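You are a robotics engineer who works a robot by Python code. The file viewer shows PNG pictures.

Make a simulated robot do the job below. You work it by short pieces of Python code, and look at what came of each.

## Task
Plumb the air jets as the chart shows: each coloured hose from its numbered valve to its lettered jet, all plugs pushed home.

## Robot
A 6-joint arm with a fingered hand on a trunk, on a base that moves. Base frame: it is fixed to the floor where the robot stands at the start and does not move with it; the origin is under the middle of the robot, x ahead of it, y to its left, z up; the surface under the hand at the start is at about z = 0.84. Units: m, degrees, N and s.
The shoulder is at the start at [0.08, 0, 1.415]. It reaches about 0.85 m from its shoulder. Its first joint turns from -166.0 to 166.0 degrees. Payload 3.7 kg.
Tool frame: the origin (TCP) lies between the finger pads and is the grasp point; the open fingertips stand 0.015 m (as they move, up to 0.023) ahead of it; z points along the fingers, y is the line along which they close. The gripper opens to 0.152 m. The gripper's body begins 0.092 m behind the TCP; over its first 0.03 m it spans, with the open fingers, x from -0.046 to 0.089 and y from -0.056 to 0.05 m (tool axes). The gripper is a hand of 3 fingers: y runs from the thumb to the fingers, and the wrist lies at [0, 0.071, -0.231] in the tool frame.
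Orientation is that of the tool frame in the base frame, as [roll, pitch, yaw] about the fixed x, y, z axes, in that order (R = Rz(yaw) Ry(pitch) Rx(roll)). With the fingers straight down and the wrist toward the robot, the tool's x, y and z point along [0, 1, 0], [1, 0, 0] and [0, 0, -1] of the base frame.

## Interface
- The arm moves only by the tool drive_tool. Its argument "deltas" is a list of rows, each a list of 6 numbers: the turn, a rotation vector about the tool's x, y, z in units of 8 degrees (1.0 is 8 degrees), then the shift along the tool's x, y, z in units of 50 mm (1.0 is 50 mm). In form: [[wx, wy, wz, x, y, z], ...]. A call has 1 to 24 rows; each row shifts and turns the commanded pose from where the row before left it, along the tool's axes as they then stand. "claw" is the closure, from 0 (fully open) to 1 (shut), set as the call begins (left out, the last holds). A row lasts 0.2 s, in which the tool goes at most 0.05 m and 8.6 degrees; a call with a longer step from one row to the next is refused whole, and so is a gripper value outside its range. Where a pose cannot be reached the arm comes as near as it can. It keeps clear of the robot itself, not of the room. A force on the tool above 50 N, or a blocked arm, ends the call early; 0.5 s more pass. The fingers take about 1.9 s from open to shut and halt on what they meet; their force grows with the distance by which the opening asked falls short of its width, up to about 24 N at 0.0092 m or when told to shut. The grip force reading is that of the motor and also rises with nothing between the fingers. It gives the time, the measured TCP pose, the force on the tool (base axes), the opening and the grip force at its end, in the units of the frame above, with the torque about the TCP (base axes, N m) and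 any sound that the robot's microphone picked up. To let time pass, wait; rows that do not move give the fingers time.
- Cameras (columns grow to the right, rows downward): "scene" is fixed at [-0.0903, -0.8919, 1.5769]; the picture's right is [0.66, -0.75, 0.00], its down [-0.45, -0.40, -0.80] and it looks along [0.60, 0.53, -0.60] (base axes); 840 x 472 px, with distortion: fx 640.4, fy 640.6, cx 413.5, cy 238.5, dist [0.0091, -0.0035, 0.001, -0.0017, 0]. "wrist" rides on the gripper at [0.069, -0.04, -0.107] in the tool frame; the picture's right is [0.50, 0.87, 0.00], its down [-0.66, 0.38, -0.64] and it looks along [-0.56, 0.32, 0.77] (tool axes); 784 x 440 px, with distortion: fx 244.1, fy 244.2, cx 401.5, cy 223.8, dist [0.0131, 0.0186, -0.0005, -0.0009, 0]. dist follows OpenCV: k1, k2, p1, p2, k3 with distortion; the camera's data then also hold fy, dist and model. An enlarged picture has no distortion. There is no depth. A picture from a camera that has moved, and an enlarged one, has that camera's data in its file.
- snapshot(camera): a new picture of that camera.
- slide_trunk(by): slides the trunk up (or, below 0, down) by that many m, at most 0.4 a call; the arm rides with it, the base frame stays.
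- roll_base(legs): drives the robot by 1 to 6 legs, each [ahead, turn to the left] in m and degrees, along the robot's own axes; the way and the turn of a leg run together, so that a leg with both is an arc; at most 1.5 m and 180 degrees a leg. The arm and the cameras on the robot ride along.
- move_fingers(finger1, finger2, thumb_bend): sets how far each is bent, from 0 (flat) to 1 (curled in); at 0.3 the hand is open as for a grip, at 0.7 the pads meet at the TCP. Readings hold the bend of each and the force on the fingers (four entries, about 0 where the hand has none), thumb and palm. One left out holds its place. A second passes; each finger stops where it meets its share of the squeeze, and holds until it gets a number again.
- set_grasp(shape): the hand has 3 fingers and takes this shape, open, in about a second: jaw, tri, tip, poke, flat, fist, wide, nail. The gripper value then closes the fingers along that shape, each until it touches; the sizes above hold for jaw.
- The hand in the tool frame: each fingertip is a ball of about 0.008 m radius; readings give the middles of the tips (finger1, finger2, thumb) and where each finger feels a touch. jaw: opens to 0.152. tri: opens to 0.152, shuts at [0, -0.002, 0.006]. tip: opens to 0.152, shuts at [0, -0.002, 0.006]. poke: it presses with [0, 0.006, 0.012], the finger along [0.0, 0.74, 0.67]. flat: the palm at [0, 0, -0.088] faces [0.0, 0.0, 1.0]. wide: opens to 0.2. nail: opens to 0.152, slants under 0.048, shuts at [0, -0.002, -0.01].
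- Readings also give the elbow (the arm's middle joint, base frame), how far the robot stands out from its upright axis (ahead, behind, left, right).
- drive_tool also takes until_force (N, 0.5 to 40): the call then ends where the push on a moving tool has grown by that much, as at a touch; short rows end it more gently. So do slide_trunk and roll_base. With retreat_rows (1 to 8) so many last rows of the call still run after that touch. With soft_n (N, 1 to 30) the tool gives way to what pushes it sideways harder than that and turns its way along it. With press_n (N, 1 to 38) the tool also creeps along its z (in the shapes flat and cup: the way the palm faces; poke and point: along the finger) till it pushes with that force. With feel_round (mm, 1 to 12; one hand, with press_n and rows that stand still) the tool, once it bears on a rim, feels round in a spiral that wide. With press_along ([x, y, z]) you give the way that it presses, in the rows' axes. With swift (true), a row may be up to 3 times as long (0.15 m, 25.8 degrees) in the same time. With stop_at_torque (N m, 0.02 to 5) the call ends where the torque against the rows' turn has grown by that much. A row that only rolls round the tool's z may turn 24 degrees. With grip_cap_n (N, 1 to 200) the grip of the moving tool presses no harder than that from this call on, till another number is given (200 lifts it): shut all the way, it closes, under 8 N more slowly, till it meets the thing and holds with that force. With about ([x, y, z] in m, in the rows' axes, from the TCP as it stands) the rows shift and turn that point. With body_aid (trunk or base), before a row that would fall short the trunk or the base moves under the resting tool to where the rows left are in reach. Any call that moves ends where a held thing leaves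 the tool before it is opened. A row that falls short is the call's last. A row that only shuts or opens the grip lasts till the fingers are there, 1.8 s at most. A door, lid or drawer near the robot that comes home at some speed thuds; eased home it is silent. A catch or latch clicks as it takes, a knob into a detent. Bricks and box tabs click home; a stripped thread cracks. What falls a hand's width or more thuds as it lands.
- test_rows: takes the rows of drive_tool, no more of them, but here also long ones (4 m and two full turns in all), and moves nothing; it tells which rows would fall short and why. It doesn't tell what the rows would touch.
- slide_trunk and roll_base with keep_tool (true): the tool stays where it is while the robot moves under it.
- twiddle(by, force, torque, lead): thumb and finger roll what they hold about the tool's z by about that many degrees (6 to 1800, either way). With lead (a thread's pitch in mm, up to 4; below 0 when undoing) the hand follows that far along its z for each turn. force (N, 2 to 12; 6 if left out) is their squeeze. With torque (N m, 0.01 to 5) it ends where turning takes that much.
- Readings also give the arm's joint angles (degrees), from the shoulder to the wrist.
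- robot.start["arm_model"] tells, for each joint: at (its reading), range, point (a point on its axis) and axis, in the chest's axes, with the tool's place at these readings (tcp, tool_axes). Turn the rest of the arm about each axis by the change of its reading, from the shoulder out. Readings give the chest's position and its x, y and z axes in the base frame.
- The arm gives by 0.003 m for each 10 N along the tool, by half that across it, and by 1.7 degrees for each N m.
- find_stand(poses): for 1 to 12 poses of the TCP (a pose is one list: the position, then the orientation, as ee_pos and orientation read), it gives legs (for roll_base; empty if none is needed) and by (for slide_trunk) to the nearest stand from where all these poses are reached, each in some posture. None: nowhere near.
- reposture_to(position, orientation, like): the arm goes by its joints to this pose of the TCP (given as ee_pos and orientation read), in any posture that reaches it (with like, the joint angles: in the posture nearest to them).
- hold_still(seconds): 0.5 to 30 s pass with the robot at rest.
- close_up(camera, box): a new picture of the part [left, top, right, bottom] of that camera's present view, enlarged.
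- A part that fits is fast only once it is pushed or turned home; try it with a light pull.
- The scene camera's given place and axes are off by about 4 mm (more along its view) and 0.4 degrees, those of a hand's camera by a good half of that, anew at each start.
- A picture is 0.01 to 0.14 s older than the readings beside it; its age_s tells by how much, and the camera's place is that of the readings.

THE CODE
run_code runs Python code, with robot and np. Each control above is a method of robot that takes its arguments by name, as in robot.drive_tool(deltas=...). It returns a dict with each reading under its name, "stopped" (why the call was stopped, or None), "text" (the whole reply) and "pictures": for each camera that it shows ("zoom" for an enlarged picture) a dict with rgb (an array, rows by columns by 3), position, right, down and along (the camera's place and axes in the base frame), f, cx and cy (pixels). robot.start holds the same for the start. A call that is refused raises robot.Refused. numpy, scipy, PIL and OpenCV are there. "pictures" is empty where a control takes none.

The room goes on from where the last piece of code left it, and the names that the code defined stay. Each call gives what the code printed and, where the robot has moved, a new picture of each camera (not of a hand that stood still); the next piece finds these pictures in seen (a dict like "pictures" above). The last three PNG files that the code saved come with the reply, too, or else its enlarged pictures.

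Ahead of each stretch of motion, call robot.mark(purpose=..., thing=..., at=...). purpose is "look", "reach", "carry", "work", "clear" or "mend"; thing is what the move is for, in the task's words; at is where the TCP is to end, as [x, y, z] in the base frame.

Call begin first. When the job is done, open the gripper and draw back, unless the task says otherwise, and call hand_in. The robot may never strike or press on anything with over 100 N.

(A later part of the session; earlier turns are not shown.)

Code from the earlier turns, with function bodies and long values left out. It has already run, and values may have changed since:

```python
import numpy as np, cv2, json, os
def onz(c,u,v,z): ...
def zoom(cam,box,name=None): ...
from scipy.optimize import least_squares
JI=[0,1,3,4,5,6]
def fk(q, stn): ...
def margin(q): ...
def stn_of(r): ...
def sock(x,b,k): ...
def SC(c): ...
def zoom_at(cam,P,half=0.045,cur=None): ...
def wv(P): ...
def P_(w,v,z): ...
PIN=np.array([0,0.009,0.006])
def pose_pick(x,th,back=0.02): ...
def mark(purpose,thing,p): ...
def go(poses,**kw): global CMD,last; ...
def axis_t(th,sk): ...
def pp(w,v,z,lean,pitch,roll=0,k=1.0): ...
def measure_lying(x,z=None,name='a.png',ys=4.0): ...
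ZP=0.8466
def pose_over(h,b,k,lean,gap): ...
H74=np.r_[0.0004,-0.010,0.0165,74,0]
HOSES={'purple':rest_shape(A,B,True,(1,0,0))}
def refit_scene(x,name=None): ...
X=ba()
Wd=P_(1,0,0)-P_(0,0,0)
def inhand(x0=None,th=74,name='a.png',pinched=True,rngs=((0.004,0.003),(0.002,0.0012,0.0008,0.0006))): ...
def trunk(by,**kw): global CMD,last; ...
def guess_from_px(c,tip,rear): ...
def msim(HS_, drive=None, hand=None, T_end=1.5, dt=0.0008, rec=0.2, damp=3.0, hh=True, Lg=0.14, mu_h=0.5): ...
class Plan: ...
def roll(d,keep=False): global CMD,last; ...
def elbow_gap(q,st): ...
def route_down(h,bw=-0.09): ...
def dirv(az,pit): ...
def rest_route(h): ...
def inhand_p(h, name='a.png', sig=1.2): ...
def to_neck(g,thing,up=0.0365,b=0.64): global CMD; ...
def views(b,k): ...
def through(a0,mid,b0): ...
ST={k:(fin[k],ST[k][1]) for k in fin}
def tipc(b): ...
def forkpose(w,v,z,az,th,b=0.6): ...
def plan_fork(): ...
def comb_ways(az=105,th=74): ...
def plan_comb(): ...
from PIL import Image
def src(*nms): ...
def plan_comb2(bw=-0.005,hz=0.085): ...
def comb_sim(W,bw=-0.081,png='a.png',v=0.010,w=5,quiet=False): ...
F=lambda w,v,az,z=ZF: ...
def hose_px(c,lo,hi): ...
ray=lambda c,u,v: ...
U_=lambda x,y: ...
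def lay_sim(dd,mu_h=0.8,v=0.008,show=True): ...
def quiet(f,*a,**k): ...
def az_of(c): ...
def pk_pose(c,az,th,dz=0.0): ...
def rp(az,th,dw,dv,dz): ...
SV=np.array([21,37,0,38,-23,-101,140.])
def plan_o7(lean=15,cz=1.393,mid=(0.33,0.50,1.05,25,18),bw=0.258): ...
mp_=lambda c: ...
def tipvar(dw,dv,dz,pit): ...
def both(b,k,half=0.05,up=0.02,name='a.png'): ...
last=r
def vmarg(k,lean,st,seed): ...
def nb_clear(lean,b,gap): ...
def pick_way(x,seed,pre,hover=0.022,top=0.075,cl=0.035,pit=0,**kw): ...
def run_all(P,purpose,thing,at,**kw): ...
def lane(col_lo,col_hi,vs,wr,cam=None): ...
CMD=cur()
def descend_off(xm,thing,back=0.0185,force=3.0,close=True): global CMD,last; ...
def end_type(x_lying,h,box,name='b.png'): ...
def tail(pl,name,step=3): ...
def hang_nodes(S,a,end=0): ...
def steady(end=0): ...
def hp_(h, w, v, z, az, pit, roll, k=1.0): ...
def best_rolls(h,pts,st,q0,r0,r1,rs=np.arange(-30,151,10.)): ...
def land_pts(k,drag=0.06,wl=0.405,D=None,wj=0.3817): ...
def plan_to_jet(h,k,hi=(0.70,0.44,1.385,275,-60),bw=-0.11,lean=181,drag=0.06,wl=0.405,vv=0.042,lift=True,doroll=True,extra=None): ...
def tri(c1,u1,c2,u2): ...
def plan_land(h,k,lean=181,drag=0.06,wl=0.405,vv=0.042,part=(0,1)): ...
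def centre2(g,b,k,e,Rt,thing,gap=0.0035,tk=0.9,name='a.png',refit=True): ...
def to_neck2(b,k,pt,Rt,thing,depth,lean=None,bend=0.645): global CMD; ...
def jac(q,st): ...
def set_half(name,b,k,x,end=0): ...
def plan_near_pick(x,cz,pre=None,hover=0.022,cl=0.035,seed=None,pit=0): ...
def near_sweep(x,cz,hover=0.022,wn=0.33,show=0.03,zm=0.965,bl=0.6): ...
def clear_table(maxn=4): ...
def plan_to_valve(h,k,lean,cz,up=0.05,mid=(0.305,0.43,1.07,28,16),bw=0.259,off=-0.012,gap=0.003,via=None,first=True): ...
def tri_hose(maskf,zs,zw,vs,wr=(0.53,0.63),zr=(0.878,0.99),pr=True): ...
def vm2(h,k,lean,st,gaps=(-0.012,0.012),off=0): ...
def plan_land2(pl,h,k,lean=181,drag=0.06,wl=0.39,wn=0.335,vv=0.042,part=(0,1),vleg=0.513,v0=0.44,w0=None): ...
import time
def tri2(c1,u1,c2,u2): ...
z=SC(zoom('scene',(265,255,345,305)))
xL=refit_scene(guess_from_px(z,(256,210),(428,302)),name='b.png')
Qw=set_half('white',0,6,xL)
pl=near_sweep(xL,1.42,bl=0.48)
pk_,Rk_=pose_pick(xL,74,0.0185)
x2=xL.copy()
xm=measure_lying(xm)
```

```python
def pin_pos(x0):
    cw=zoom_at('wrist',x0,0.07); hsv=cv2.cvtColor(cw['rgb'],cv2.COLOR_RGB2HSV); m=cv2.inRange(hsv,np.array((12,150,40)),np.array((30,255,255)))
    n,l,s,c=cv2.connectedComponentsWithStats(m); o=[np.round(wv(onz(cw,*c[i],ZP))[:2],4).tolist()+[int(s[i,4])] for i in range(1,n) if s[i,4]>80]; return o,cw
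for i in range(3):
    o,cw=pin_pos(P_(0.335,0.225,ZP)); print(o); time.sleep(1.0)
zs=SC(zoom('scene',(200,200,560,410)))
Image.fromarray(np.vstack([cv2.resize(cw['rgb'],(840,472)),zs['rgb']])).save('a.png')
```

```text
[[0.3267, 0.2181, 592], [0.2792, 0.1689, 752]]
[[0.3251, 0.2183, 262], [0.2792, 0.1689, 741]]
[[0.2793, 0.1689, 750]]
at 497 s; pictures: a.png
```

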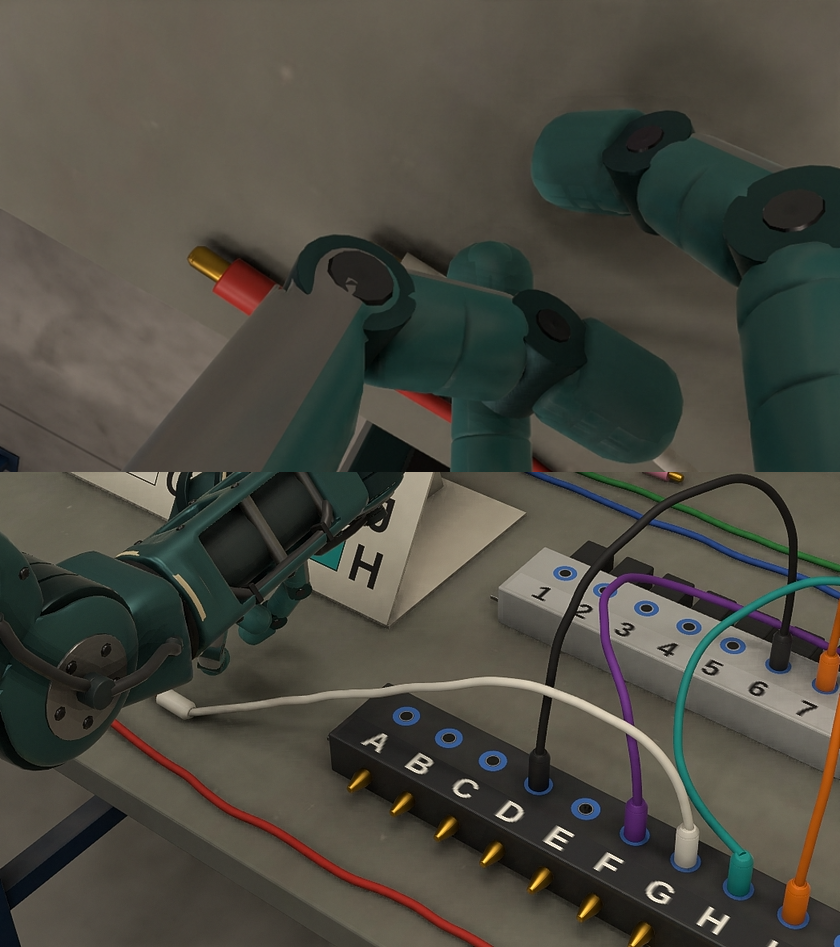

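```python
xp=np.r_[P_(0.310,0.2245,ZP),xL[3],0]; pk_,Rk_=pose_pick(xp,74,0.0185)
mark('reach','loose plug of the white hose',pk_)
p,R=CMD; go([(p+(pk_+[0,0,0.022]-p)*s,Rk_) for s in (0.4,0.8,1.0)])
o,cw=pin_pos(P_(0.31,0.222,ZP)); o=[b for b in o if b[1]>0.195]; print(o)
if len(o)==1 and o[0][0]>0.3035:
    xm=np.r_[P_(max(o[0][0]-0.003,0.303),o[0][1]+0.0065,ZP),xL[3],0]
    descend_off(xm,'loose plug of the white hose'); h=inhand(H74)
else: Image.fromarray(cw['rgb']).save('a.png')
```

```text
err mm [ 1.2 -0.1  1.8] deg [ 0.51 -0.16  0.15]
stopped: None | time_s 497.6 | ee_pos [0.3335, -0.203, 0.8806] | force [-0.5, -0.9, -0.9] | wrist_torque [-0.01, -0.01, 0.0] | bend [0.64, 0.64, 1.0] | finger forces [0.1, 0.0, 0.0, 0.0, 0.0, 0.1] | joint angles [-6.4, 10.3, 0.0, 85.1, 55.8, -86.8, 98.5] | chest position [-0.0899, -0.4192, 1.4207]
   extra: {"joints allow a turn about the tool's z of": [60.0, -50.0]}
[[0.315, 0.2183, 1045]]
delta mm [  3.7   0.5 -22.6]
  err mm [ 0.3 -1.   4.9] deg [ 0.51 -0.06  0.15]
stopped: stopped in row 11: the held thing left the tool; the commanded pose is now the measured one | time_s 501.0 | ee_pos [0.3363, -0.2041, 0.8592] | force [-0.3, 0.4, 0.1] | wrist_torque [-0.01, 0.03, -0.01] | bend [0.64, 0.64, 1.0] | finger forces [0.2, 0.0, 0.0, 0.1, 0.0, 0.1] | joint angles [-6.2, 11.3, 0.0, 79.3, 56.1, -84.3, 94.4] | chest position [-0.0902, -0.4194, 1.4207]
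   extra: {"joints allow a turn about the tool's z of": [60.0, -60.0], 'a touch in row 9; it went on from row 11': '', 'stopped in row 11': 'the held thing left the tool; the commanded pose is now the measured one'}
  above pick height mm 1.2 lateral [-0.4 -0.4]
stopped: None | time_s 502.2 | ee_pos [0.3364, -0.2041, 0.8592] | force [0.1, -0.2, -0.1] | bend [0.7, 0.69, 1.0] | finger forces [11.0, 11.0, 0.1, 0.0, 0.0, 0.1] | fingertips [[0.0104, 0.0064, 0.0031], [-0.0119, 0.0069, 0.0027], [-0.0002, 0.0292, -0.0425]]
   extra: {'mean force': [-0.2, 0.0, 0.25], 'touch': [[0.0044, 0.0084, 0.009], [-0.0075, 0.0097, 0.0088], None]}
in hand: shoulder [-0.0004 -0.0106  0.0135] theta 72.8 skew -2.7 pinch back 0.0209 x 0.0006 out 0.0014 [94] med 0.079 tipmid -0.0008
at 502 s; pictures: scene, wrist, a.png
```

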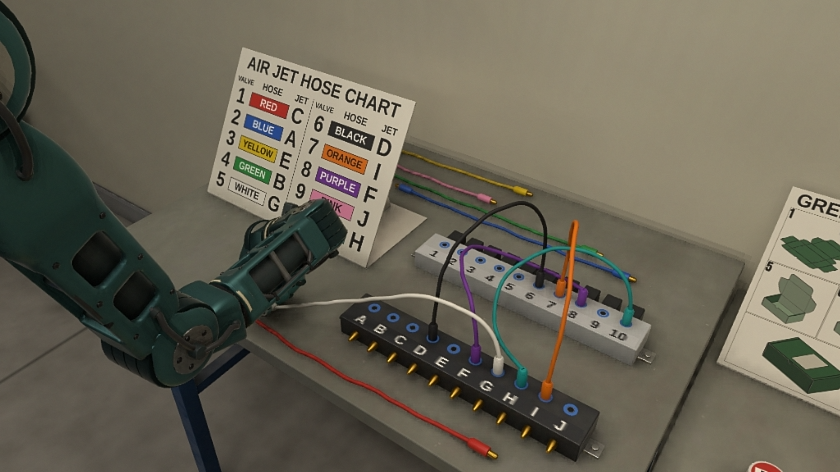

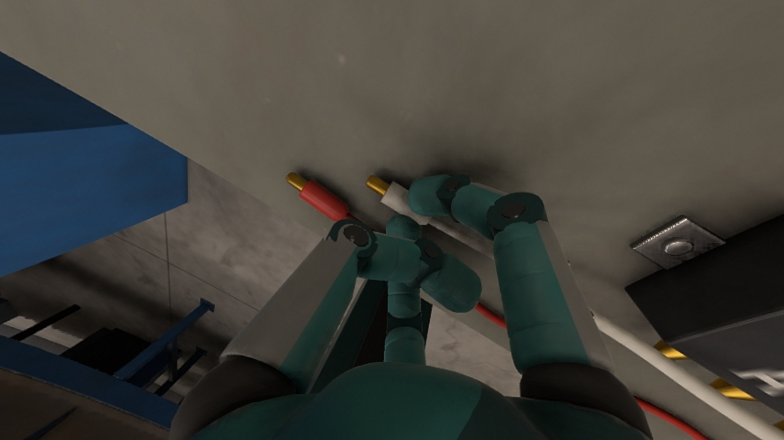

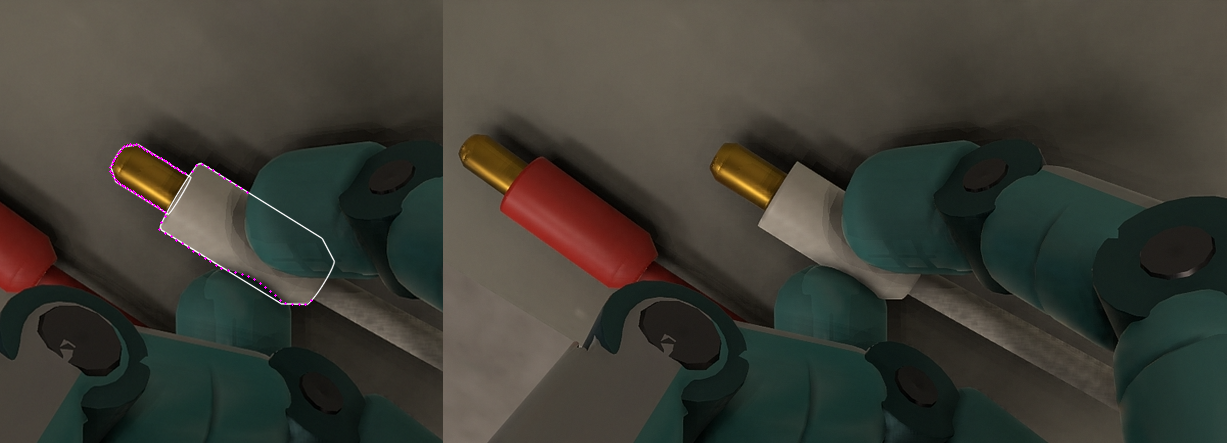

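```python
xw=np.r_[P_(0.312,0.2245,ZP),xL[3],0]; Qw=set_half('white',0,6,xw)
def carry5(mid,bw=0.259,lean=17,cz=1.415,up=0.05,via=None,off=-0.012,k=4):
    pl=Plan([.69,.69,1]); pl.trunk(1.465)
    pl.arm((via or [pp(0.315,0.29,1.015,80,-2),pp(0.31,0.39,1.12,58,0)])+[pp(*mid)],v=0.045,w=8).roll(bw)
    ph,Rh=pose_over(h,1,k,lean,0.008+up); ph=ph+Wd*off
    pl.way((ph,Rh),SV,zmin=0.93,cl=0.02,mgn=5).trunk(cz); print('elbow %.3f'%min(elbow_gap(f_[3],f_[4]) for f_ in pl.fr),pl.ok); return pl
hs=HOSES.pop('white')
pl=carry5((0.30,0.50,1.14,30,0)); pl.show(h,2)
fin=pl.sim(dict(ST),'white',1,h)
```

```text
ride {'table': (0.011, 'f2.tip')} 
rows 11 ikerr 0.0000 margin 8 (7, [22, 14, 130, 55, -107, 145]) max dq 9 end [32, 15, 133, 50, -106, 151] {}
ride {} 
rows 13 ikerr 0.0000 margin 5 (5, [17, 18, 103, 12, -110, 147]) max dq 8 end [10, 26, 54, -17, -109, 153] {'h_black': (0.0116, 'f1.1', 12)}
ride {'valves': (0.022, 'f3.0'), 'coils': (0.015, 'f3.0'), 'plug6': (0.015, 'f1.tip'), 'h_purple': (-0.004, 'f2.tip'), 'h_black': (0.007, 'f1.1')} 
elbow 0.231 True
0.0 [0.314 0.224 0.849] [-0.03 -1.   -0.01] 268 [ -6  12  79  56 -84  94]
0.3 [0.314 0.224 0.861] [-0.03 -1.   -0.01] 268 [ -6  12  79  56 -84  94]
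0.7 [0.314 0.224 0.882] [-0.03 -1.   -0.01] 268 [ -6  12  79  56 -84  94]
1.0 [0.314 0.224 0.894] [-0.03 -1.   -0.01] 268 [ -6  12  79  56 -84  94]
1.6 [0.314 0.232 0.916] [ 0.   -1.   -0.01] 267 [ -5  11  85  56 -87  99]
2.0 [0.317 0.263 0.992] [ 0.11 -0.99  0.01] 261 [  0  10 102  57 -95 113]
2.4 [0.319 0.315 1.06 ] [ 0.29 -0.96 -0.  ] 251 [   8   11  117   57 -102  128]
2.8 [0.32  0.377 1.113] [ 0.51 -0.86 -0.02] 237 [  17   14  127   57 -107  141]
3.2 [0.319 0.442 1.13 ] [ 0.72 -0.69 -0.02] 221 [  26   15  132   53 -107  148]
3.6 [0.318 0.489 1.138] [ 0.84 -0.54 -0.02] 210 [  32   15  133   50 -106  151]
4.3 [0.321 0.489 1.138] [ 0.84 -0.54 -0.02] 210 [  32   15  133   50 -106  151]
4.7 [0.344 0.489 1.138] [ 0.84 -0.54 -0.02] 210 [  32   15  133   50 -106  151]
5.1 [0.385 0.489 1.138] [ 0.84 -0.54 -0.02] 210 [  32   15  133   50 -106  151]
5.5 [0.438 0.49  1.138] [ 0.84 -0.54 -0.02] 210 [  32   15  133   50 -106  151]
5.9 [0.498 0.49  1.138] [ 0.84 -0.54 -0.02] 210 [  32   15  133   50 -106  151]
6.2 [0.56  0.49  1.138] [ 0.84 -0.54 -0.02] 210 [  32   15  133   50 -106  151]
6.6 [0.617 0.49  1.138] [ 0.84 -0.54 -0.02] 210 [  32   15  133   50 -106  151]
7.0 [0.665 0.491 1.138] [ 0.84 -0.54 -0.02] 210 [  32   15  133   50 -106  151]
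7.4 [0.698 0.491 1.138] [ 0.84 -0.54 -0.02] 210 [  32   15  133   50 -106  151]
7.8 [0.71  0.491 1.138] [ 0.84 -0.54 -0.02] 210 [  32   15  133   50 -106  151]
8.4 [0.708 0.495 1.122] [ 0.85 -0.53 -0.09] 212 [  30   15  131   46 -107  151]
8.8 [0.699 0.507 1.07 ] [ 0.82 -0.46 -0.33] 341 [  24   16  122   32 -110  149]
9.2 [0.685 0.519 1.023] [ 0.74 -0.38 -0.56] 14 [  19   17  110   18 -110  147]
9.6 [0.662 0.529 0.988] [ 0.59 -0.29 -0.75] 17 [  15   19   97    7 -110  147]
10.0 [0.633 0.538 0.965] [ 0.4  -0.19 -0.9 ] 17 [  13   22   82   -3 -110  148]
10.4 [0.598 0.545 0.953] [ 0.17 -0.08 -0.98] 17 [  11   24   67  -12 -110  151]
10.8 [0.569 0.55  0.948] [ 0. -0. -1.] 17 [  10   26   54  -17 -109  153]
11.4 [0.569 0.55  0.945] [ 0. -0. -1.] 17 [  10   26   54  -17 -109  153]
11.8 [0.569 0.55  0.923] [ 0. -0. -1.] 17 [  10   26   54  -17 -109  153]
12.2 [0.569 0.55  0.902] [ 0. -0. -1.] 17 [  10   26   54  -17 -109  153]
12.8 [0.569 0.55  0.898] [ 0. -0. -1.] 17 [  10   26   54  -17 -109  153]
  touches: {'teal/orange': (0.0, 7.4), 'purple/black': (0.0, 12.5), 'purple/orange': (0.0, 14.2), 'teal/black': (0.4, 3.1), 'orange/black': (0.6, 3.5), 'white/f1.1': (2.6, 2.7), 'white/f1.tip': (2.7, 4.3), 'black/white': (3.0, 12.2), 'orange/white': (4.3, 9.2), 'teal/white': (5.8, 6.9), 'purple/white': (11.9, 14.2), 'black/f2.1': (12.1, 12.2), 'purple/f2.tip': (12.1, 14.2), 'black/f1.tip': (12.3, 14.2)} T 12.8
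at 502 s; pictures: a.png
```

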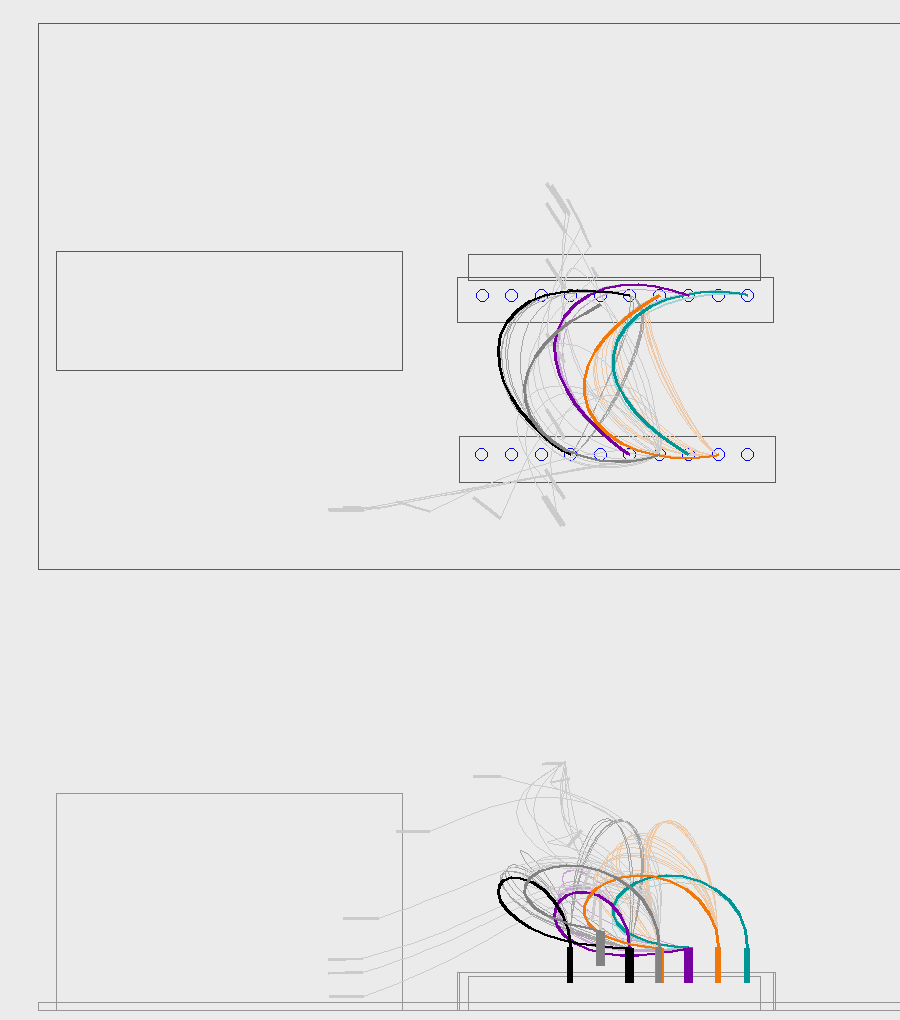

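```python
import os; print(os.cpu_count())
def drive_of(Wp,vel=0.2):
    tr=[]; t=0; prev=None
    for w_ in Wp:
        S=np.array(w_[:3],float); a=dirv(w_[3],w_[4])
        if prev is not None: t+=max(np.linalg.norm(S-prev)/(w_[5] if len(w_)>5 else vel),0.2)
        tr.append((t,S,a)); prev=S
    return tr
def try_carry(name,end,Wp,state=None,T_end=3.0):
    st_={k:(v[0].copy(),v[1]) for k,v in (state or ST).items()}
    (fin,rec),txt=quiet(msim,st_,(name,end,drive_of(Wp)),T_end=T_end)
    return fin,rec,txt
def summ(fin):
    o={}
    for n,Q in fin.items():
        i=Q[:,2].argmax(); c=Q[12]; o[n]='%.3f/%.3f'%(c[1],Q[i,2])
    return o
pre=[(0.314,0.224,0.849,90,0),(0.314,0.224,0.894,90,0,0.05),(0.317,0.29,1.015,80,-2),(0.31,0.39,1.12,58,0)]
post=[(0.569,0.55,0.948,20,90,0.15),(0.569,0.55,0.898,20,90,0.04),(0.581,0.55,0.893,20,90,0.03),(0.581,0.55,0.8775,20,90,0.03)]
t0=time.time(); RES={}
for wm,vm_,zm in ((0.27,0.56,1.16),(0.27,0.62,1.16),(0.25,0.56,1.2)):
    for V in ((0.62,0.55,1.05),(0.62,0.62,1.02)):
        Wp=pre+[(wm,vm_,zm,30,0),(wm+0.39,vm_,zm,30,0,0.12),V+(25,40)]+post
        fin,rec,txt=try_carry('white',1,Wp); RES[(wm,vm_,zm,V)]=(fin,rec); print(wm,vm_,zm,V,summ(fin),round(time.time()-t0))
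print(summ({k:v[0] for k,v in ST.items()}))
```

```text
2
0.27 0.56 1.16 (0.62, 0.55, 1.05) {'teal': '0.582/0.998', 'purple': '0.494/0.977', 'orange': '0.546/1.000', 'black': '0.429/1.005', 'white': '0.488/1.022'} 4
0.27 0.56 1.16 (0.62, 0.62, 1.02) {'teal': '0.582/0.998', 'purple': '0.494/0.977', 'orange': '0.546/1.000', 'black': '0.429/1.005', 'white': '0.488/1.022'} 9
0.27 0.62 1.16 (0.62, 0.55, 1.05) {'teal': '0.583/0.999', 'purple': '0.494/0.978', 'orange': '0.546/1.000', 'black': '0.578/1.067', 'white': '0.489/1.023'} 13
0.27 0.62 1.16 (0.62, 0.62, 1.02) {'teal': '0.583/0.999', 'purple': '0.494/0.980', 'orange': '0.546/0.999', 'black': '0.578/1.067', 'white': '0.490/1.025'} 18
0.25 0.56 1.2 (0.62, 0.55, 1.05) {'teal': '0.582/0.998', 'purple': '0.494/0.977', 'orange': '0.546/1.000', 'black': '0.429/1.005', 'white': '0.488/1.022'} 24
0.25 0.56 1.2 (0.62, 0.62, 1.02) {'teal': '0.582/0.998', 'purple': '0.494/0.977', 'orange': '0.546/1.000', 'black': '0.429/1.005', 'white': '0.488/1.022'} 29
{'teal': '0.581/0.997', 'purple': '0.503/1.005', 'orange': '0.638/1.067', 'black': '0.561/1.067', 'white': '0.448/0.971'}
at 502 s; pictures: none, as the robot has not moved
```

```python
def carry5(mid,bw=0.259,lean=17,cz=1.415,up=0.05,via=None,off=-0.012,k=4,vias=()):
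    pl=Plan([.69,.69,1]); pl.trunk(1.465)
    pl.arm(via+[pp(*mid)],v=0.045,w=8).roll(bw)
    ph,Rh=pose_over(h,1,k,lean,0.008+up); ph=ph+Wd*off
    pl.way((ph,Rh),SV,zmin=0.93,cl=0.02,mgn=5,pre=vias).trunk(cz); print('elbow %.3f'%min(elbow_gap(f_[3],f_[4]) for f_ in pl.fr),pl.ok); return pl
for az in (35,50):
    pl=carry5((0.265,0.62,1.16,az,5),via=[pp(0.312,0.30,1.01,82,-2),pp(0.29,0.45,1.13,65,0)]); 
pl.show(h,2)
fin=pl.sim(dict(ST),'white',1,h); print(summ(fin))
```

```text
ride {'table': (0.011, 'f2.tip')} 
rows 13 ikerr 0.0000 margin -5 (10, [43, 24, 123, 67, -120, 141]) max dq 8 end [49, 27, 120, 63, -120, 142] {}
ride {} 
rows 13 ikerr 0.0000 margin -2 (0, [47, 26, 119, 57, -117, 140]) max dq 10 end [10, 26, 54, -17, -109, 153] {'h_black': (0.0116, 'f1.1', 12)}
ride {'valves': (0.022, 'f3.0'), 'coils': (0.015, 'f3.0'), 'plug6': (0.015, 'f1.tip'), 'h_purple': (-0.004, 'f2.tip'), 'h_black': (0.007, 'f1.1')} 
elbow 0.232 False
ride {'table': (0.011, 'f2.tip')} 
rows 13 ikerr 0.0000 margin -11 (12, [49, 30, 114, 71, -126, 135]) max dq 8 end [49, 30, 114, 71, -126, 135] {}
ride {} 
rows 14 ikerr 0.0000 margin -9 (0, [47, 29, 113, 64, -124, 133]) max dq 10 end [10, 26, 54, -17, -109, 153] {'h_black': (0.0116, 'f1.1', 13)}
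ride {'valves': (0.022, 'f3.0'), 'coils': (0.015, 'f3.0'), 'plug6': (0.015, 'f1.tip'), 'h_purple': (-0.004, 'f2.tip'), 'h_black': (0.007, 'f1.1')} 
elbow 0.232 False
0.0 [0.314 0.224 0.849] [-0.03 -1.   -0.01] 268 [ -6  12  79  56 -84  94]
0.3 [0.314 0.224 0.861] [-0.03 -1.   -0.01] 268 [ -6  12  79  56 -84  94]
0.7 [0.314 0.224 0.882] [-0.03 -1.   -0.01] 268 [ -6  12  79  56 -84  94]
1.0 [0.314 0.224 0.894] [-0.03 -1.   -0.01] 268 [ -6  12  79  56 -84  94]
1.6 [0.314 0.233 0.914] [-0.01 -1.   -0.01] 267 [ -4  11  84  56 -87  98]
2.0 [0.314 0.269 0.984] [ 0.07 -1.    0.01] 263 [  2  10 101  58 -97 110]
2.4 [0.31  0.324 1.044] [ 0.18 -0.98  0.  ] 257 [  11   11  113   61 -106  120]
2.8 [0.303 0.39  1.096] [ 0.3  -0.95 -0.01] 250 [  21   15  121   66 -114  130]
3.2 [0.295 0.463 1.132] [ 0.42 -0.91 -0.04] 243 [  32   20  123   71 -120  137]
3.6 [0.285 0.545 1.147] [ 0.53 -0.84 -0.08] 236 [  43   26  119   72 -124  137]
4.0 [0.278 0.604 1.156] [ 0.6  -0.79 -0.11] 230 [  49   30  114   71 -126  135]
4.7 [0.281 0.604 1.156] [ 0.6  -0.79 -0.11] 230 [  49   30  114   71 -126  135]
5.1 [0.304 0.604 1.156] [ 0.6  -0.79 -0.11] 230 [  49   30  114   71 -126  135]
5.5 [0.345 0.604 1.156] [ 0.6  -0.79 -0.11] 230 [  49   30  114   71 -126  135]
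5.9 [0.398 0.604 1.156] [ 0.6  -0.79 -0.11] 230 [  49   30  114   71 -126  135]
6.3 [0.458 0.605 1.156] [ 0.6  -0.79 -0.11] 230 [  49   30  114   71 -126  135]
6.6 [0.52  0.605 1.156] [ 0.6  -0.79 -0.11] 230 [  49   30  114   71 -126  135]
7.0 [0.577 0.605 1.156] [ 0.6  -0.79 -0.11] 230 [  49   30  114   71 -126  135]
7.4 [0.625 0.605 1.156] [ 0.6  -0.79 -0.11] 230 [  49   30  114   71 -126  135]
7.8 [0.658 0.605 1.156] [ 0.6  -0.79 -0.11] 230 [  49   30  114   71 -126  135]
8.2 [0.67  0.605 1.156] [ 0.6  -0.79 -0.11] 230 [  49   30  114   71 -126  135]
8.8 [0.677 0.603 1.136] [ 0.63 -0.76 -0.15] 234 [  47   29  113   64 -124  133]
9.2 [0.693 0.596 1.071] [ 0.69 -0.65 -0.32] 337 [  38   25  107   44 -117  129]
9.6 [0.692 0.59  1.017] [ 0.67 -0.52 -0.52] 15 [  30   23   99   26 -111  130]
10.0 [0.675 0.582 0.982] [ 0.58 -0.4  -0.71] 19 [  23   23   90   12 -108  134]
10.4 [0.649 0.572 0.964] [ 0.43 -0.28 -0.86] 19 [  18   24   80    1 -108  139]
10.8 [0.617 0.561 0.957] [ 0.25 -0.16 -0.96] 18 [  13   25   70   -8 -110  145]
11.2 [0.581 0.552 0.951] [ 0.06 -0.04 -1.  ] 17 [  10   26   58  -15 -110  151]
11.9 [0.569 0.55  0.948] [ 0. -0. -1.] 17 [  10   26   54  -17 -109  153]
12.2 [0.569 0.55  0.936] [ 0.  0. -1.] 17 [  10   26   54  -17 -109  153]
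12.6 [0.569 0.55  0.911] [ 0.  0. -1.] 17 [  10   26   54  -17 -109  153]
13.0 [0.569 0.55  0.898] [ 0.  0. -1.] 17 [  10   26   54  -17 -109  153]
  touches: {'teal/orange': (0.0, 14.8), 'purple/black': (0.0, 0.0), 'purple/orange': (0.0, 14.8), 'teal/black': (0.4, 14.8), 'orange/black': (0.6, 3.9), 'white/f1.1': (2.5, 2.8), 'white/f1.tip': (2.7, 5.0), 'black/white': (2.9, 3.3), 'orange/white': (3.7, 6.7), 'teal/white': (10.5, 14.8), 'purple/f2.tip': (12.4, 14.8)} T 13.4 
{'teal': '0.574/0.983', 'purple': '0.494/0.978', 'orange': '0.777/1.009', 'black': '0.582/1.066', 'white': '0.693/1.032'}
at 502 s; pictures: a.png
```

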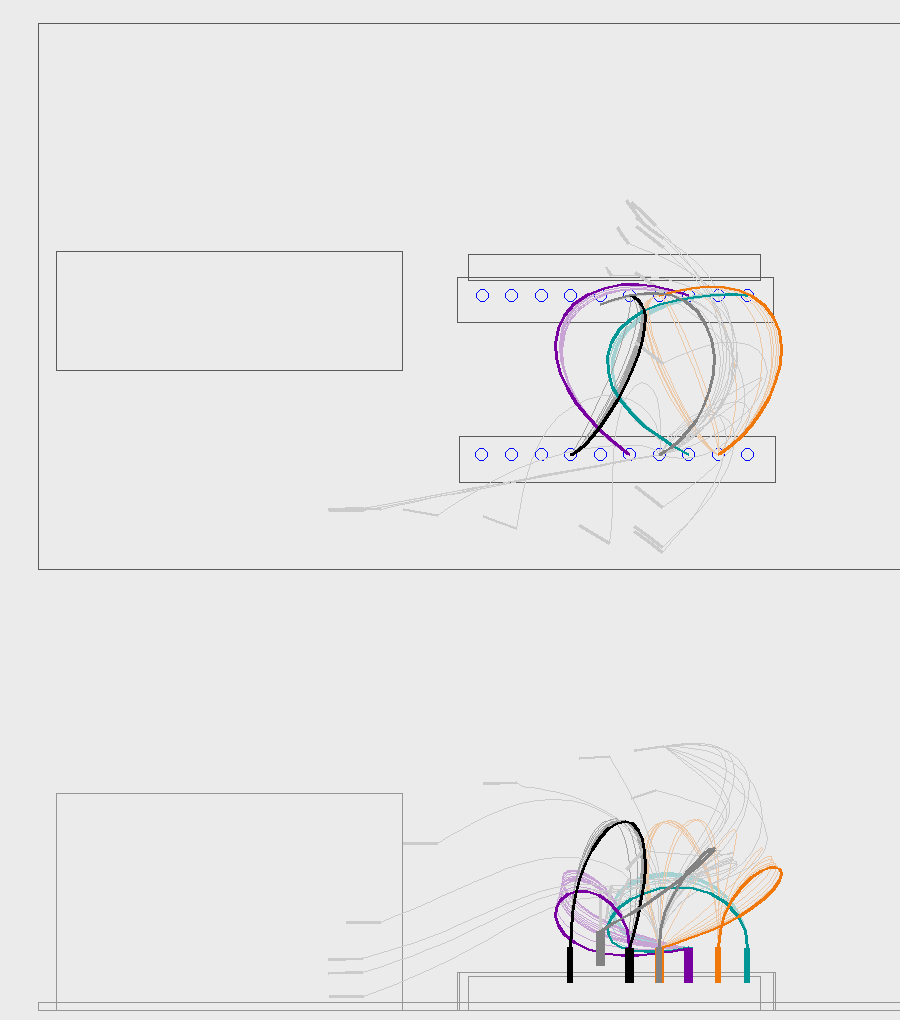

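```python
stN=list(stn_of(last)); stN[3]=1.465; stN=tuple(stN)
def free_pose(w_,v_,z_,st,qpref,wt=(0.01,0.01,0.01,0.02,0.2,0.1)):
    qpref=np.array(qpref,float); T=P_(w_,v_,z_)
    def full(y): q=np.zeros(7); q[JI]=y; return q
    def res(y):
        p,R=fk(full(y),st)[:2]; return np.r_[(p+R@PIN-T)*1000,(y-qpref)*np.array(wt)]
    y=least_squares(res,qpref).x; p,R=fk(full(y),st)[:2]; return p,R,full(y)
for m in ((0.27,0.60,1.16),(0.27,0.62,1.18),(0.25,0.6,1.18),(0.30,0.60,1.14)):
    p,R,q=free_pose(*m,stN,[45,22,125,50,-105,145]); a=wv(R@axis_t(h[3],h[4])); print(m,np.round(q[JI]),'pin',np.round(a,2),'toolz',np.round(wv(R[:,2]),2),'elbow %.3f'%elbow_gap(q,stN))
```

```text
(0.27, 0.6, 1.16) [  48.   15.  137.   51. -105.  145.] pin [ 0.93 -0.36  0.02] toolz [ 0.35  0.04 -0.93] elbow 0.223
(0.27, 0.62, 1.18) [  50.   18.  139.   51. -105.  145.] pin [ 0.94 -0.33  0.05] toolz [ 0.39  0.1  -0.92] elbow 0.228
(0.25, 0.6, 1.18) [  50.   13.  146.   52. -105.  145.] pin [ 0.94 -0.33  0.06] toolz [ 0.42  0.12 -0.9 ] elbow 0.210
(0.3, 0.6, 1.14) [  44.   20.  125.   50. -105.  145.] pin [ 0.91 -0.41 -0.03] toolz [ 0.26 -0.06 -0.96] elbow 0.248
at 502 s; pictures: none, as the robot has not moved
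```

```python
def carry6(mid,via,bw=0.259,lean=17,cz=1.415,up=0.05,off=-0.012,k=4,vias=(),qp=[45,22,125,50,-105,145]):
    pl=Plan([.69,.69,1]); pl.trunk(1.465); p,R,q=free_pose(*mid,stN,qp)
    pl.arm(via+[(p,R,1.0)],v=0.045,w=8).roll(bw)
    ph,Rh=pose_over(h,1,k,lean,0.008+up); ph=ph+Wd*off
    pl.way((ph,Rh),SV,zmin=0.93,cl=0.02,mgn=5,pre=vias).trunk(cz); return pl
PLS={}; t0=time.time()
for mid in ((0.28,0.57,1.16),(0.28,0.60,1.16),(0.28,0.63,1.16),(0.30,0.60,1.14),(0.27,0.585,1.18)):
    via=[pp(0.312,0.30,1.01,74,-2),pp(0.295,0.43,1.13,45,0)]
    pl,_=quiet(carry6,mid,via); fin,txt=quiet(pl.sim,dict(ST),'white',1,h,png='s%d.png'%len(PLS)); PLS[mid]=(pl,fin)
    print(mid,pl.ok,'mg %.0f'%min(margin(f_[3]) for f_ in pl.fr),summ(fin),round(time.time()-t0))
ims=[np.array(Image.open('s%d.png'%i).convert('RGB'))[200:1020,400:860] for i in range(len(PLS))]; Image.fromarray(np.hstack(ims)).resize((1840,656)).save('a.png')
```

```text
(0.28, 0.57, 1.16) True mg 5 {'teal': '0.584/1.001', 'purple': '0.500/1.008', 'orange': '0.614/1.062', 'black': '0.567/1.070', 'white': '0.649/1.067'} 9
(0.28, 0.6, 1.16) True mg 5 {'teal': '0.584/1.001', 'purple': '0.500/1.008', 'orange': '0.614/1.062', 'black': '0.567/1.070', 'white': '0.649/1.067'} 16
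(0.28, 0.63, 1.16) True mg 5 {'teal': '0.584/1.001', 'purple': '0.500/1.008', 'orange': '0.614/1.062', 'black': '0.566/1.070', 'white': '0.649/1.067'} 24
(0.3, 0.6, 1.14) True mg 5 {'teal': '0.584/1.001', 'purple': '0.500/1.008', 'orange': '0.614/1.062', 'black': '0.567/1.070', 'white': '0.649/1.067'} 31
(0.27, 0.585, 1.18) True mg 4 {'teal': '0.584/1.001', 'purple': '0.500/1.008', 'orange': '0.614/1.062', 'black': '0.567/1.070', 'white': '0.649/1.067'} 38
at 502 s; pictures: s3.png, s4.png, a.png
```

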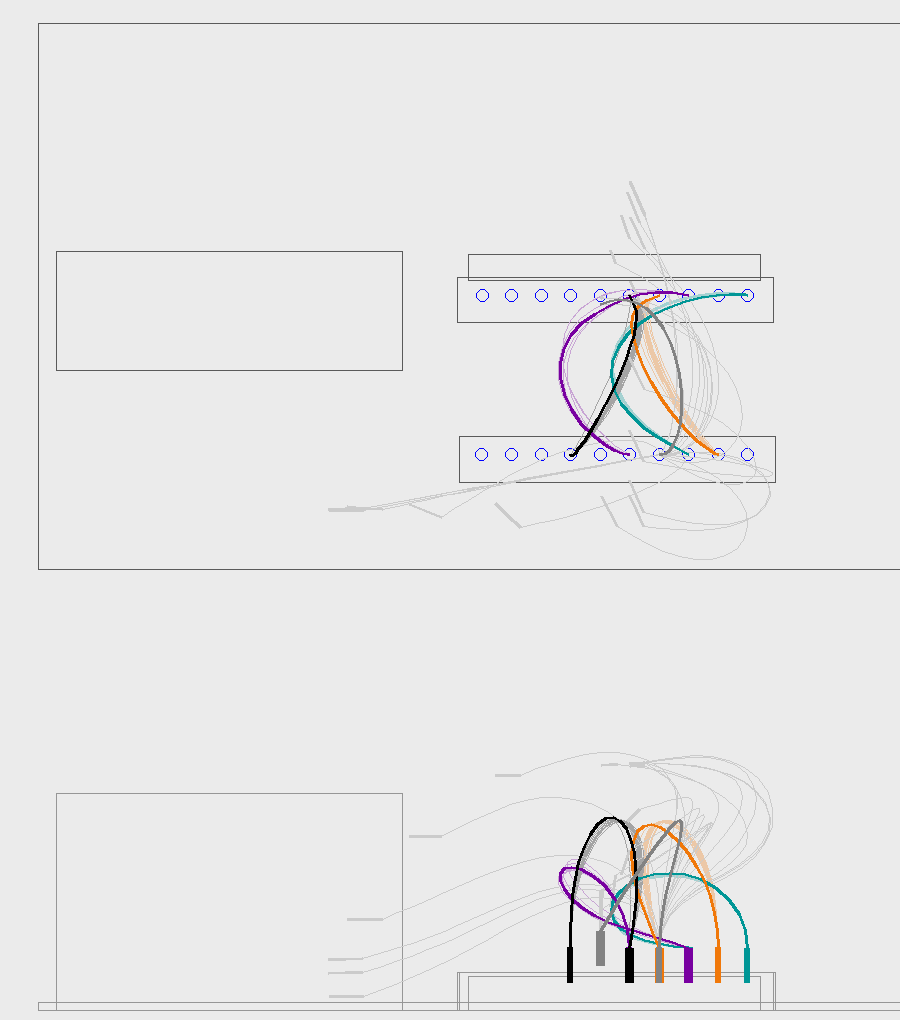

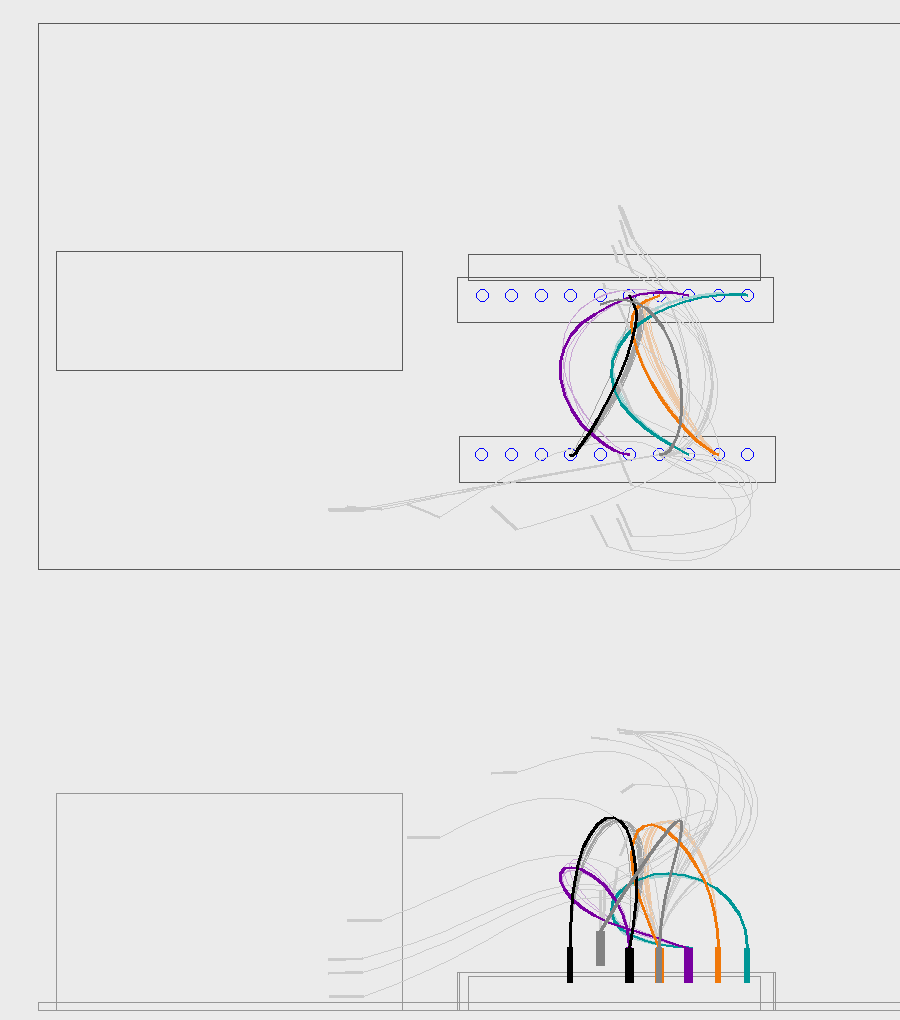

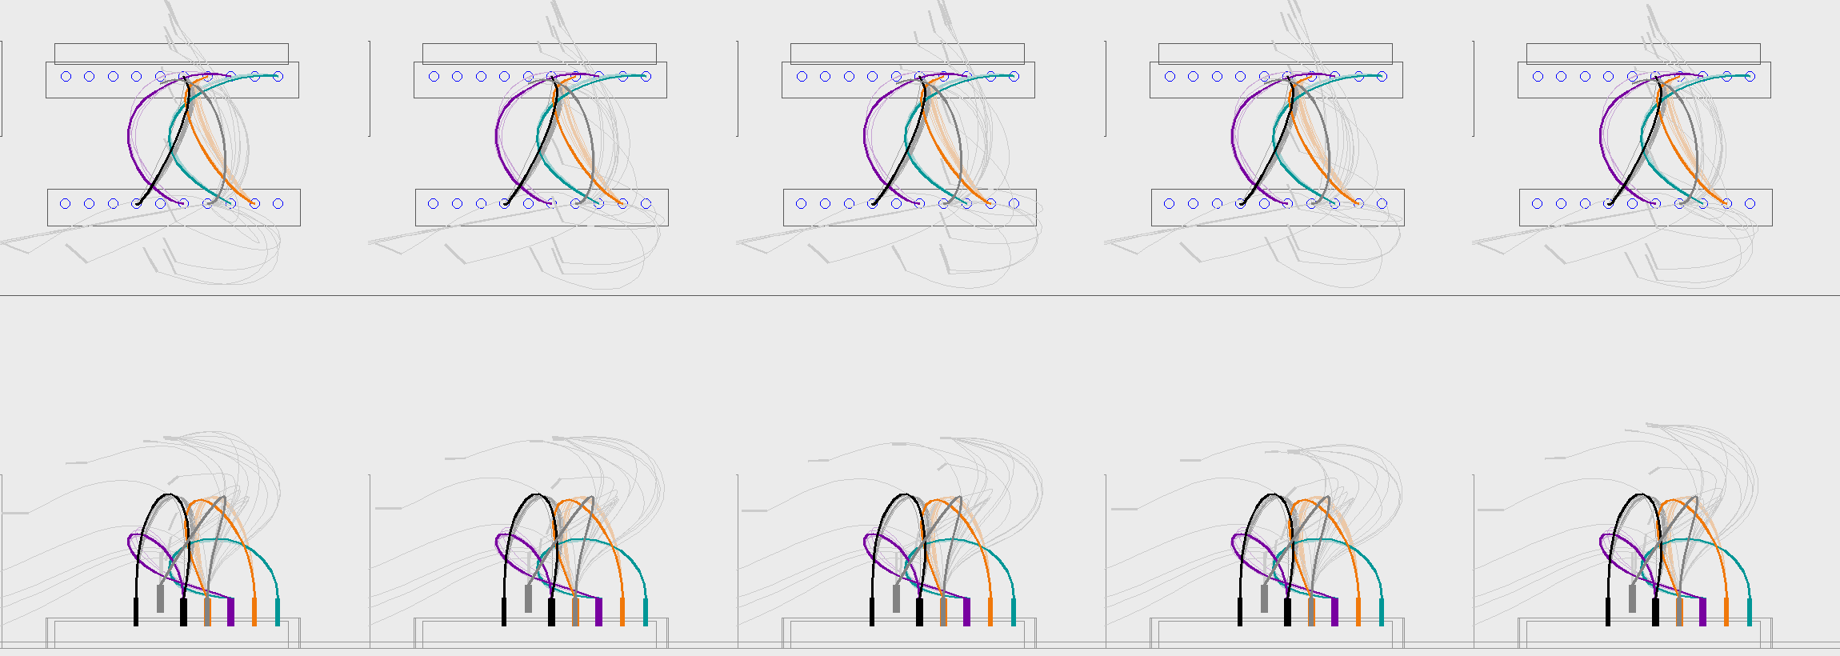

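```python
via=[pp(0.312,0.30,1.01,74,-2),pp(0.295,0.43,1.13,45,0)]
mark('carry','white hose plug to valve 5',sock(X,1,4)+[0,0,0.03])
trunk(1.465-stn_of(last)[3])
pl=Plan([.69,.69,1]); p,R,q=free_pose(0.28,0.585,1.16,stN,[45,22,125,50,-105,145]); pl.arm(via+[(p,R,1.0)],v=0.045,w=8)
run_all(pl.steps[0][1],'carry','white hose plug to valve 5',sock(X,1,4)+[0,0,0.03])
print(wv(np.array([*stn_of(last)[:2],0])))
```

```text
stopped: None | time_s 503.3 | ee_pos [0.3354, -0.2035, 0.9026] | force [0.3, 0.2, 0.2] | joint angles [-6.2, 11.3, 0.0, 79.2, 56.1, -84.2, 94.4] | chest position [-0.0888, -0.4183, 1.4636]
   extra: {'touch': [[0.0047, 0.0079, 0.0091], [-0.0069, 0.0086, 0.0091], None]}
rows 12 ikerr 0.0000 margin 7 (8, [31, 13, 137, 54, -108, 148]) max dq 9 end [45, 16, 137, 52, -105, 145] {}
  err mm [2.9 0.  2.1] deg [0.02 0.37 0.06]
stopped: None | time_s 506.1 | ee_pos [0.3468, -0.549, 1.1706] | force [-0.1, 0.3, 1.1] | wrist_torque [-0.01, 0.0, -0.02] | bend [0.7, 0.69, 1.0] | finger forces [11.6, 11.2, 0.0, 0.0, 0.0, 0.0] | joint angles [44.8, 16.3, 0.0, 136.4, 51.5, -105.4, 145.5] | chest position [-0.0892, -0.4184, 1.4635]
   extra: {'touch': [[0.0049, 0.0079, 0.0096], [-0.0066, 0.008, 0.0092], None], "joints allow a turn about the tool's z of": [30.0, -20.0]}
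[-0.1317  0.407   0.    ]
at 506 s; pictures: scene, wrist
```

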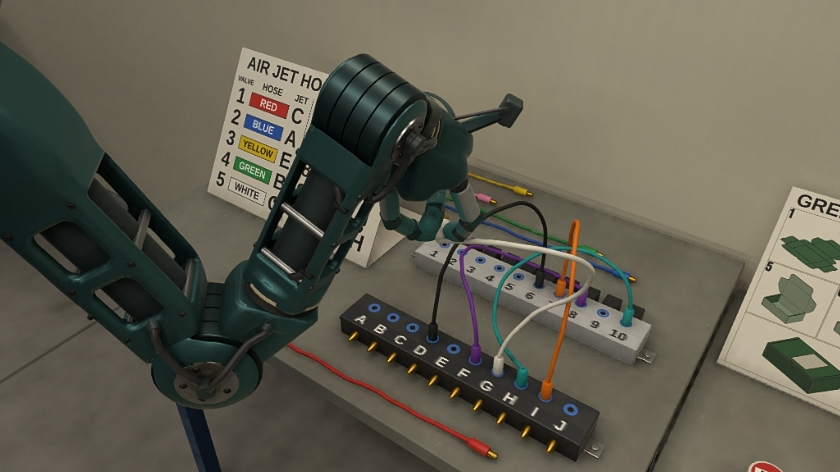

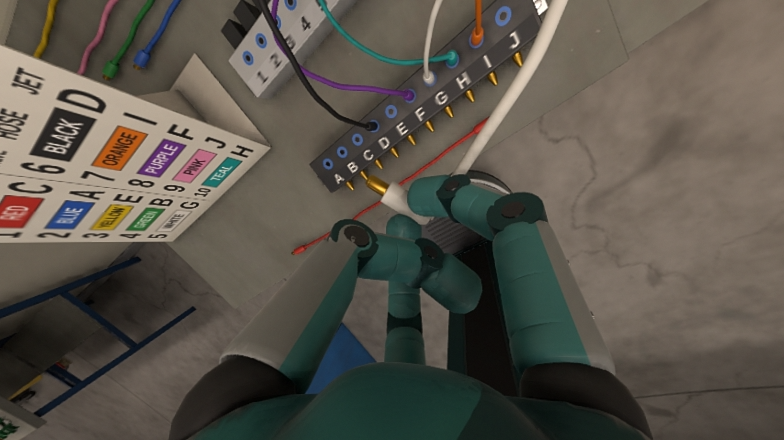

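```python
roll(0.382); stn=stn_of(last)
for cz in (1.40,1.41,1.42):
    s_=(stn[0],stn[1],stn[2],cz); print(cz,[(l,vm2(h,4,l,s_)) for l in (12,15,18,21)])
mw_=lambda c:hose_px(c,(0,0,110),(180,60,255))
zs,zw=both(1,4,half=0.07)
```

```text
stopped: None | time_s 509.2 | ee_pos [0.73, -0.5117, 1.1687] | force [0.8, -0.5, -0.3] | finger forces [11.7, 11.2, 0.1, 0.0, 0.0, 0.1] | robot x, y, heading [0.2947, -0.3808, 5.6] | chest position [0.2932, -0.382, 1.4647]
   extra: {'touch': [[0.0045, 0.0079, 0.0089], [-0.0068, 0.0089, 0.0092], None]}
  base w,v [0.2524 0.4101] heading 5.6
1.4 [(12, [(13, 38), (5, 49)]), (15, [(12, 42), (4, 52)]), (18, [(11, 44), (4, 54)]), (21, [(10, 47), (3, 56)])]
1.41 [(12, [(12, 32), (8, 45)]), (15, [(14, 36), (7, 48)]), (18, [(14, 39), (7, 50)]), (21, [(13, 43), (6, 53)])]
1.42 [(12, [(11, 21), (11, 41)]), (15, [(13, 28), (10, 43)]), (18, [(15, 33), (9, 46)]), (21, [(17, 37), (9, 49)])]
at 509 s; pictures: scene, wrist, a.png
```

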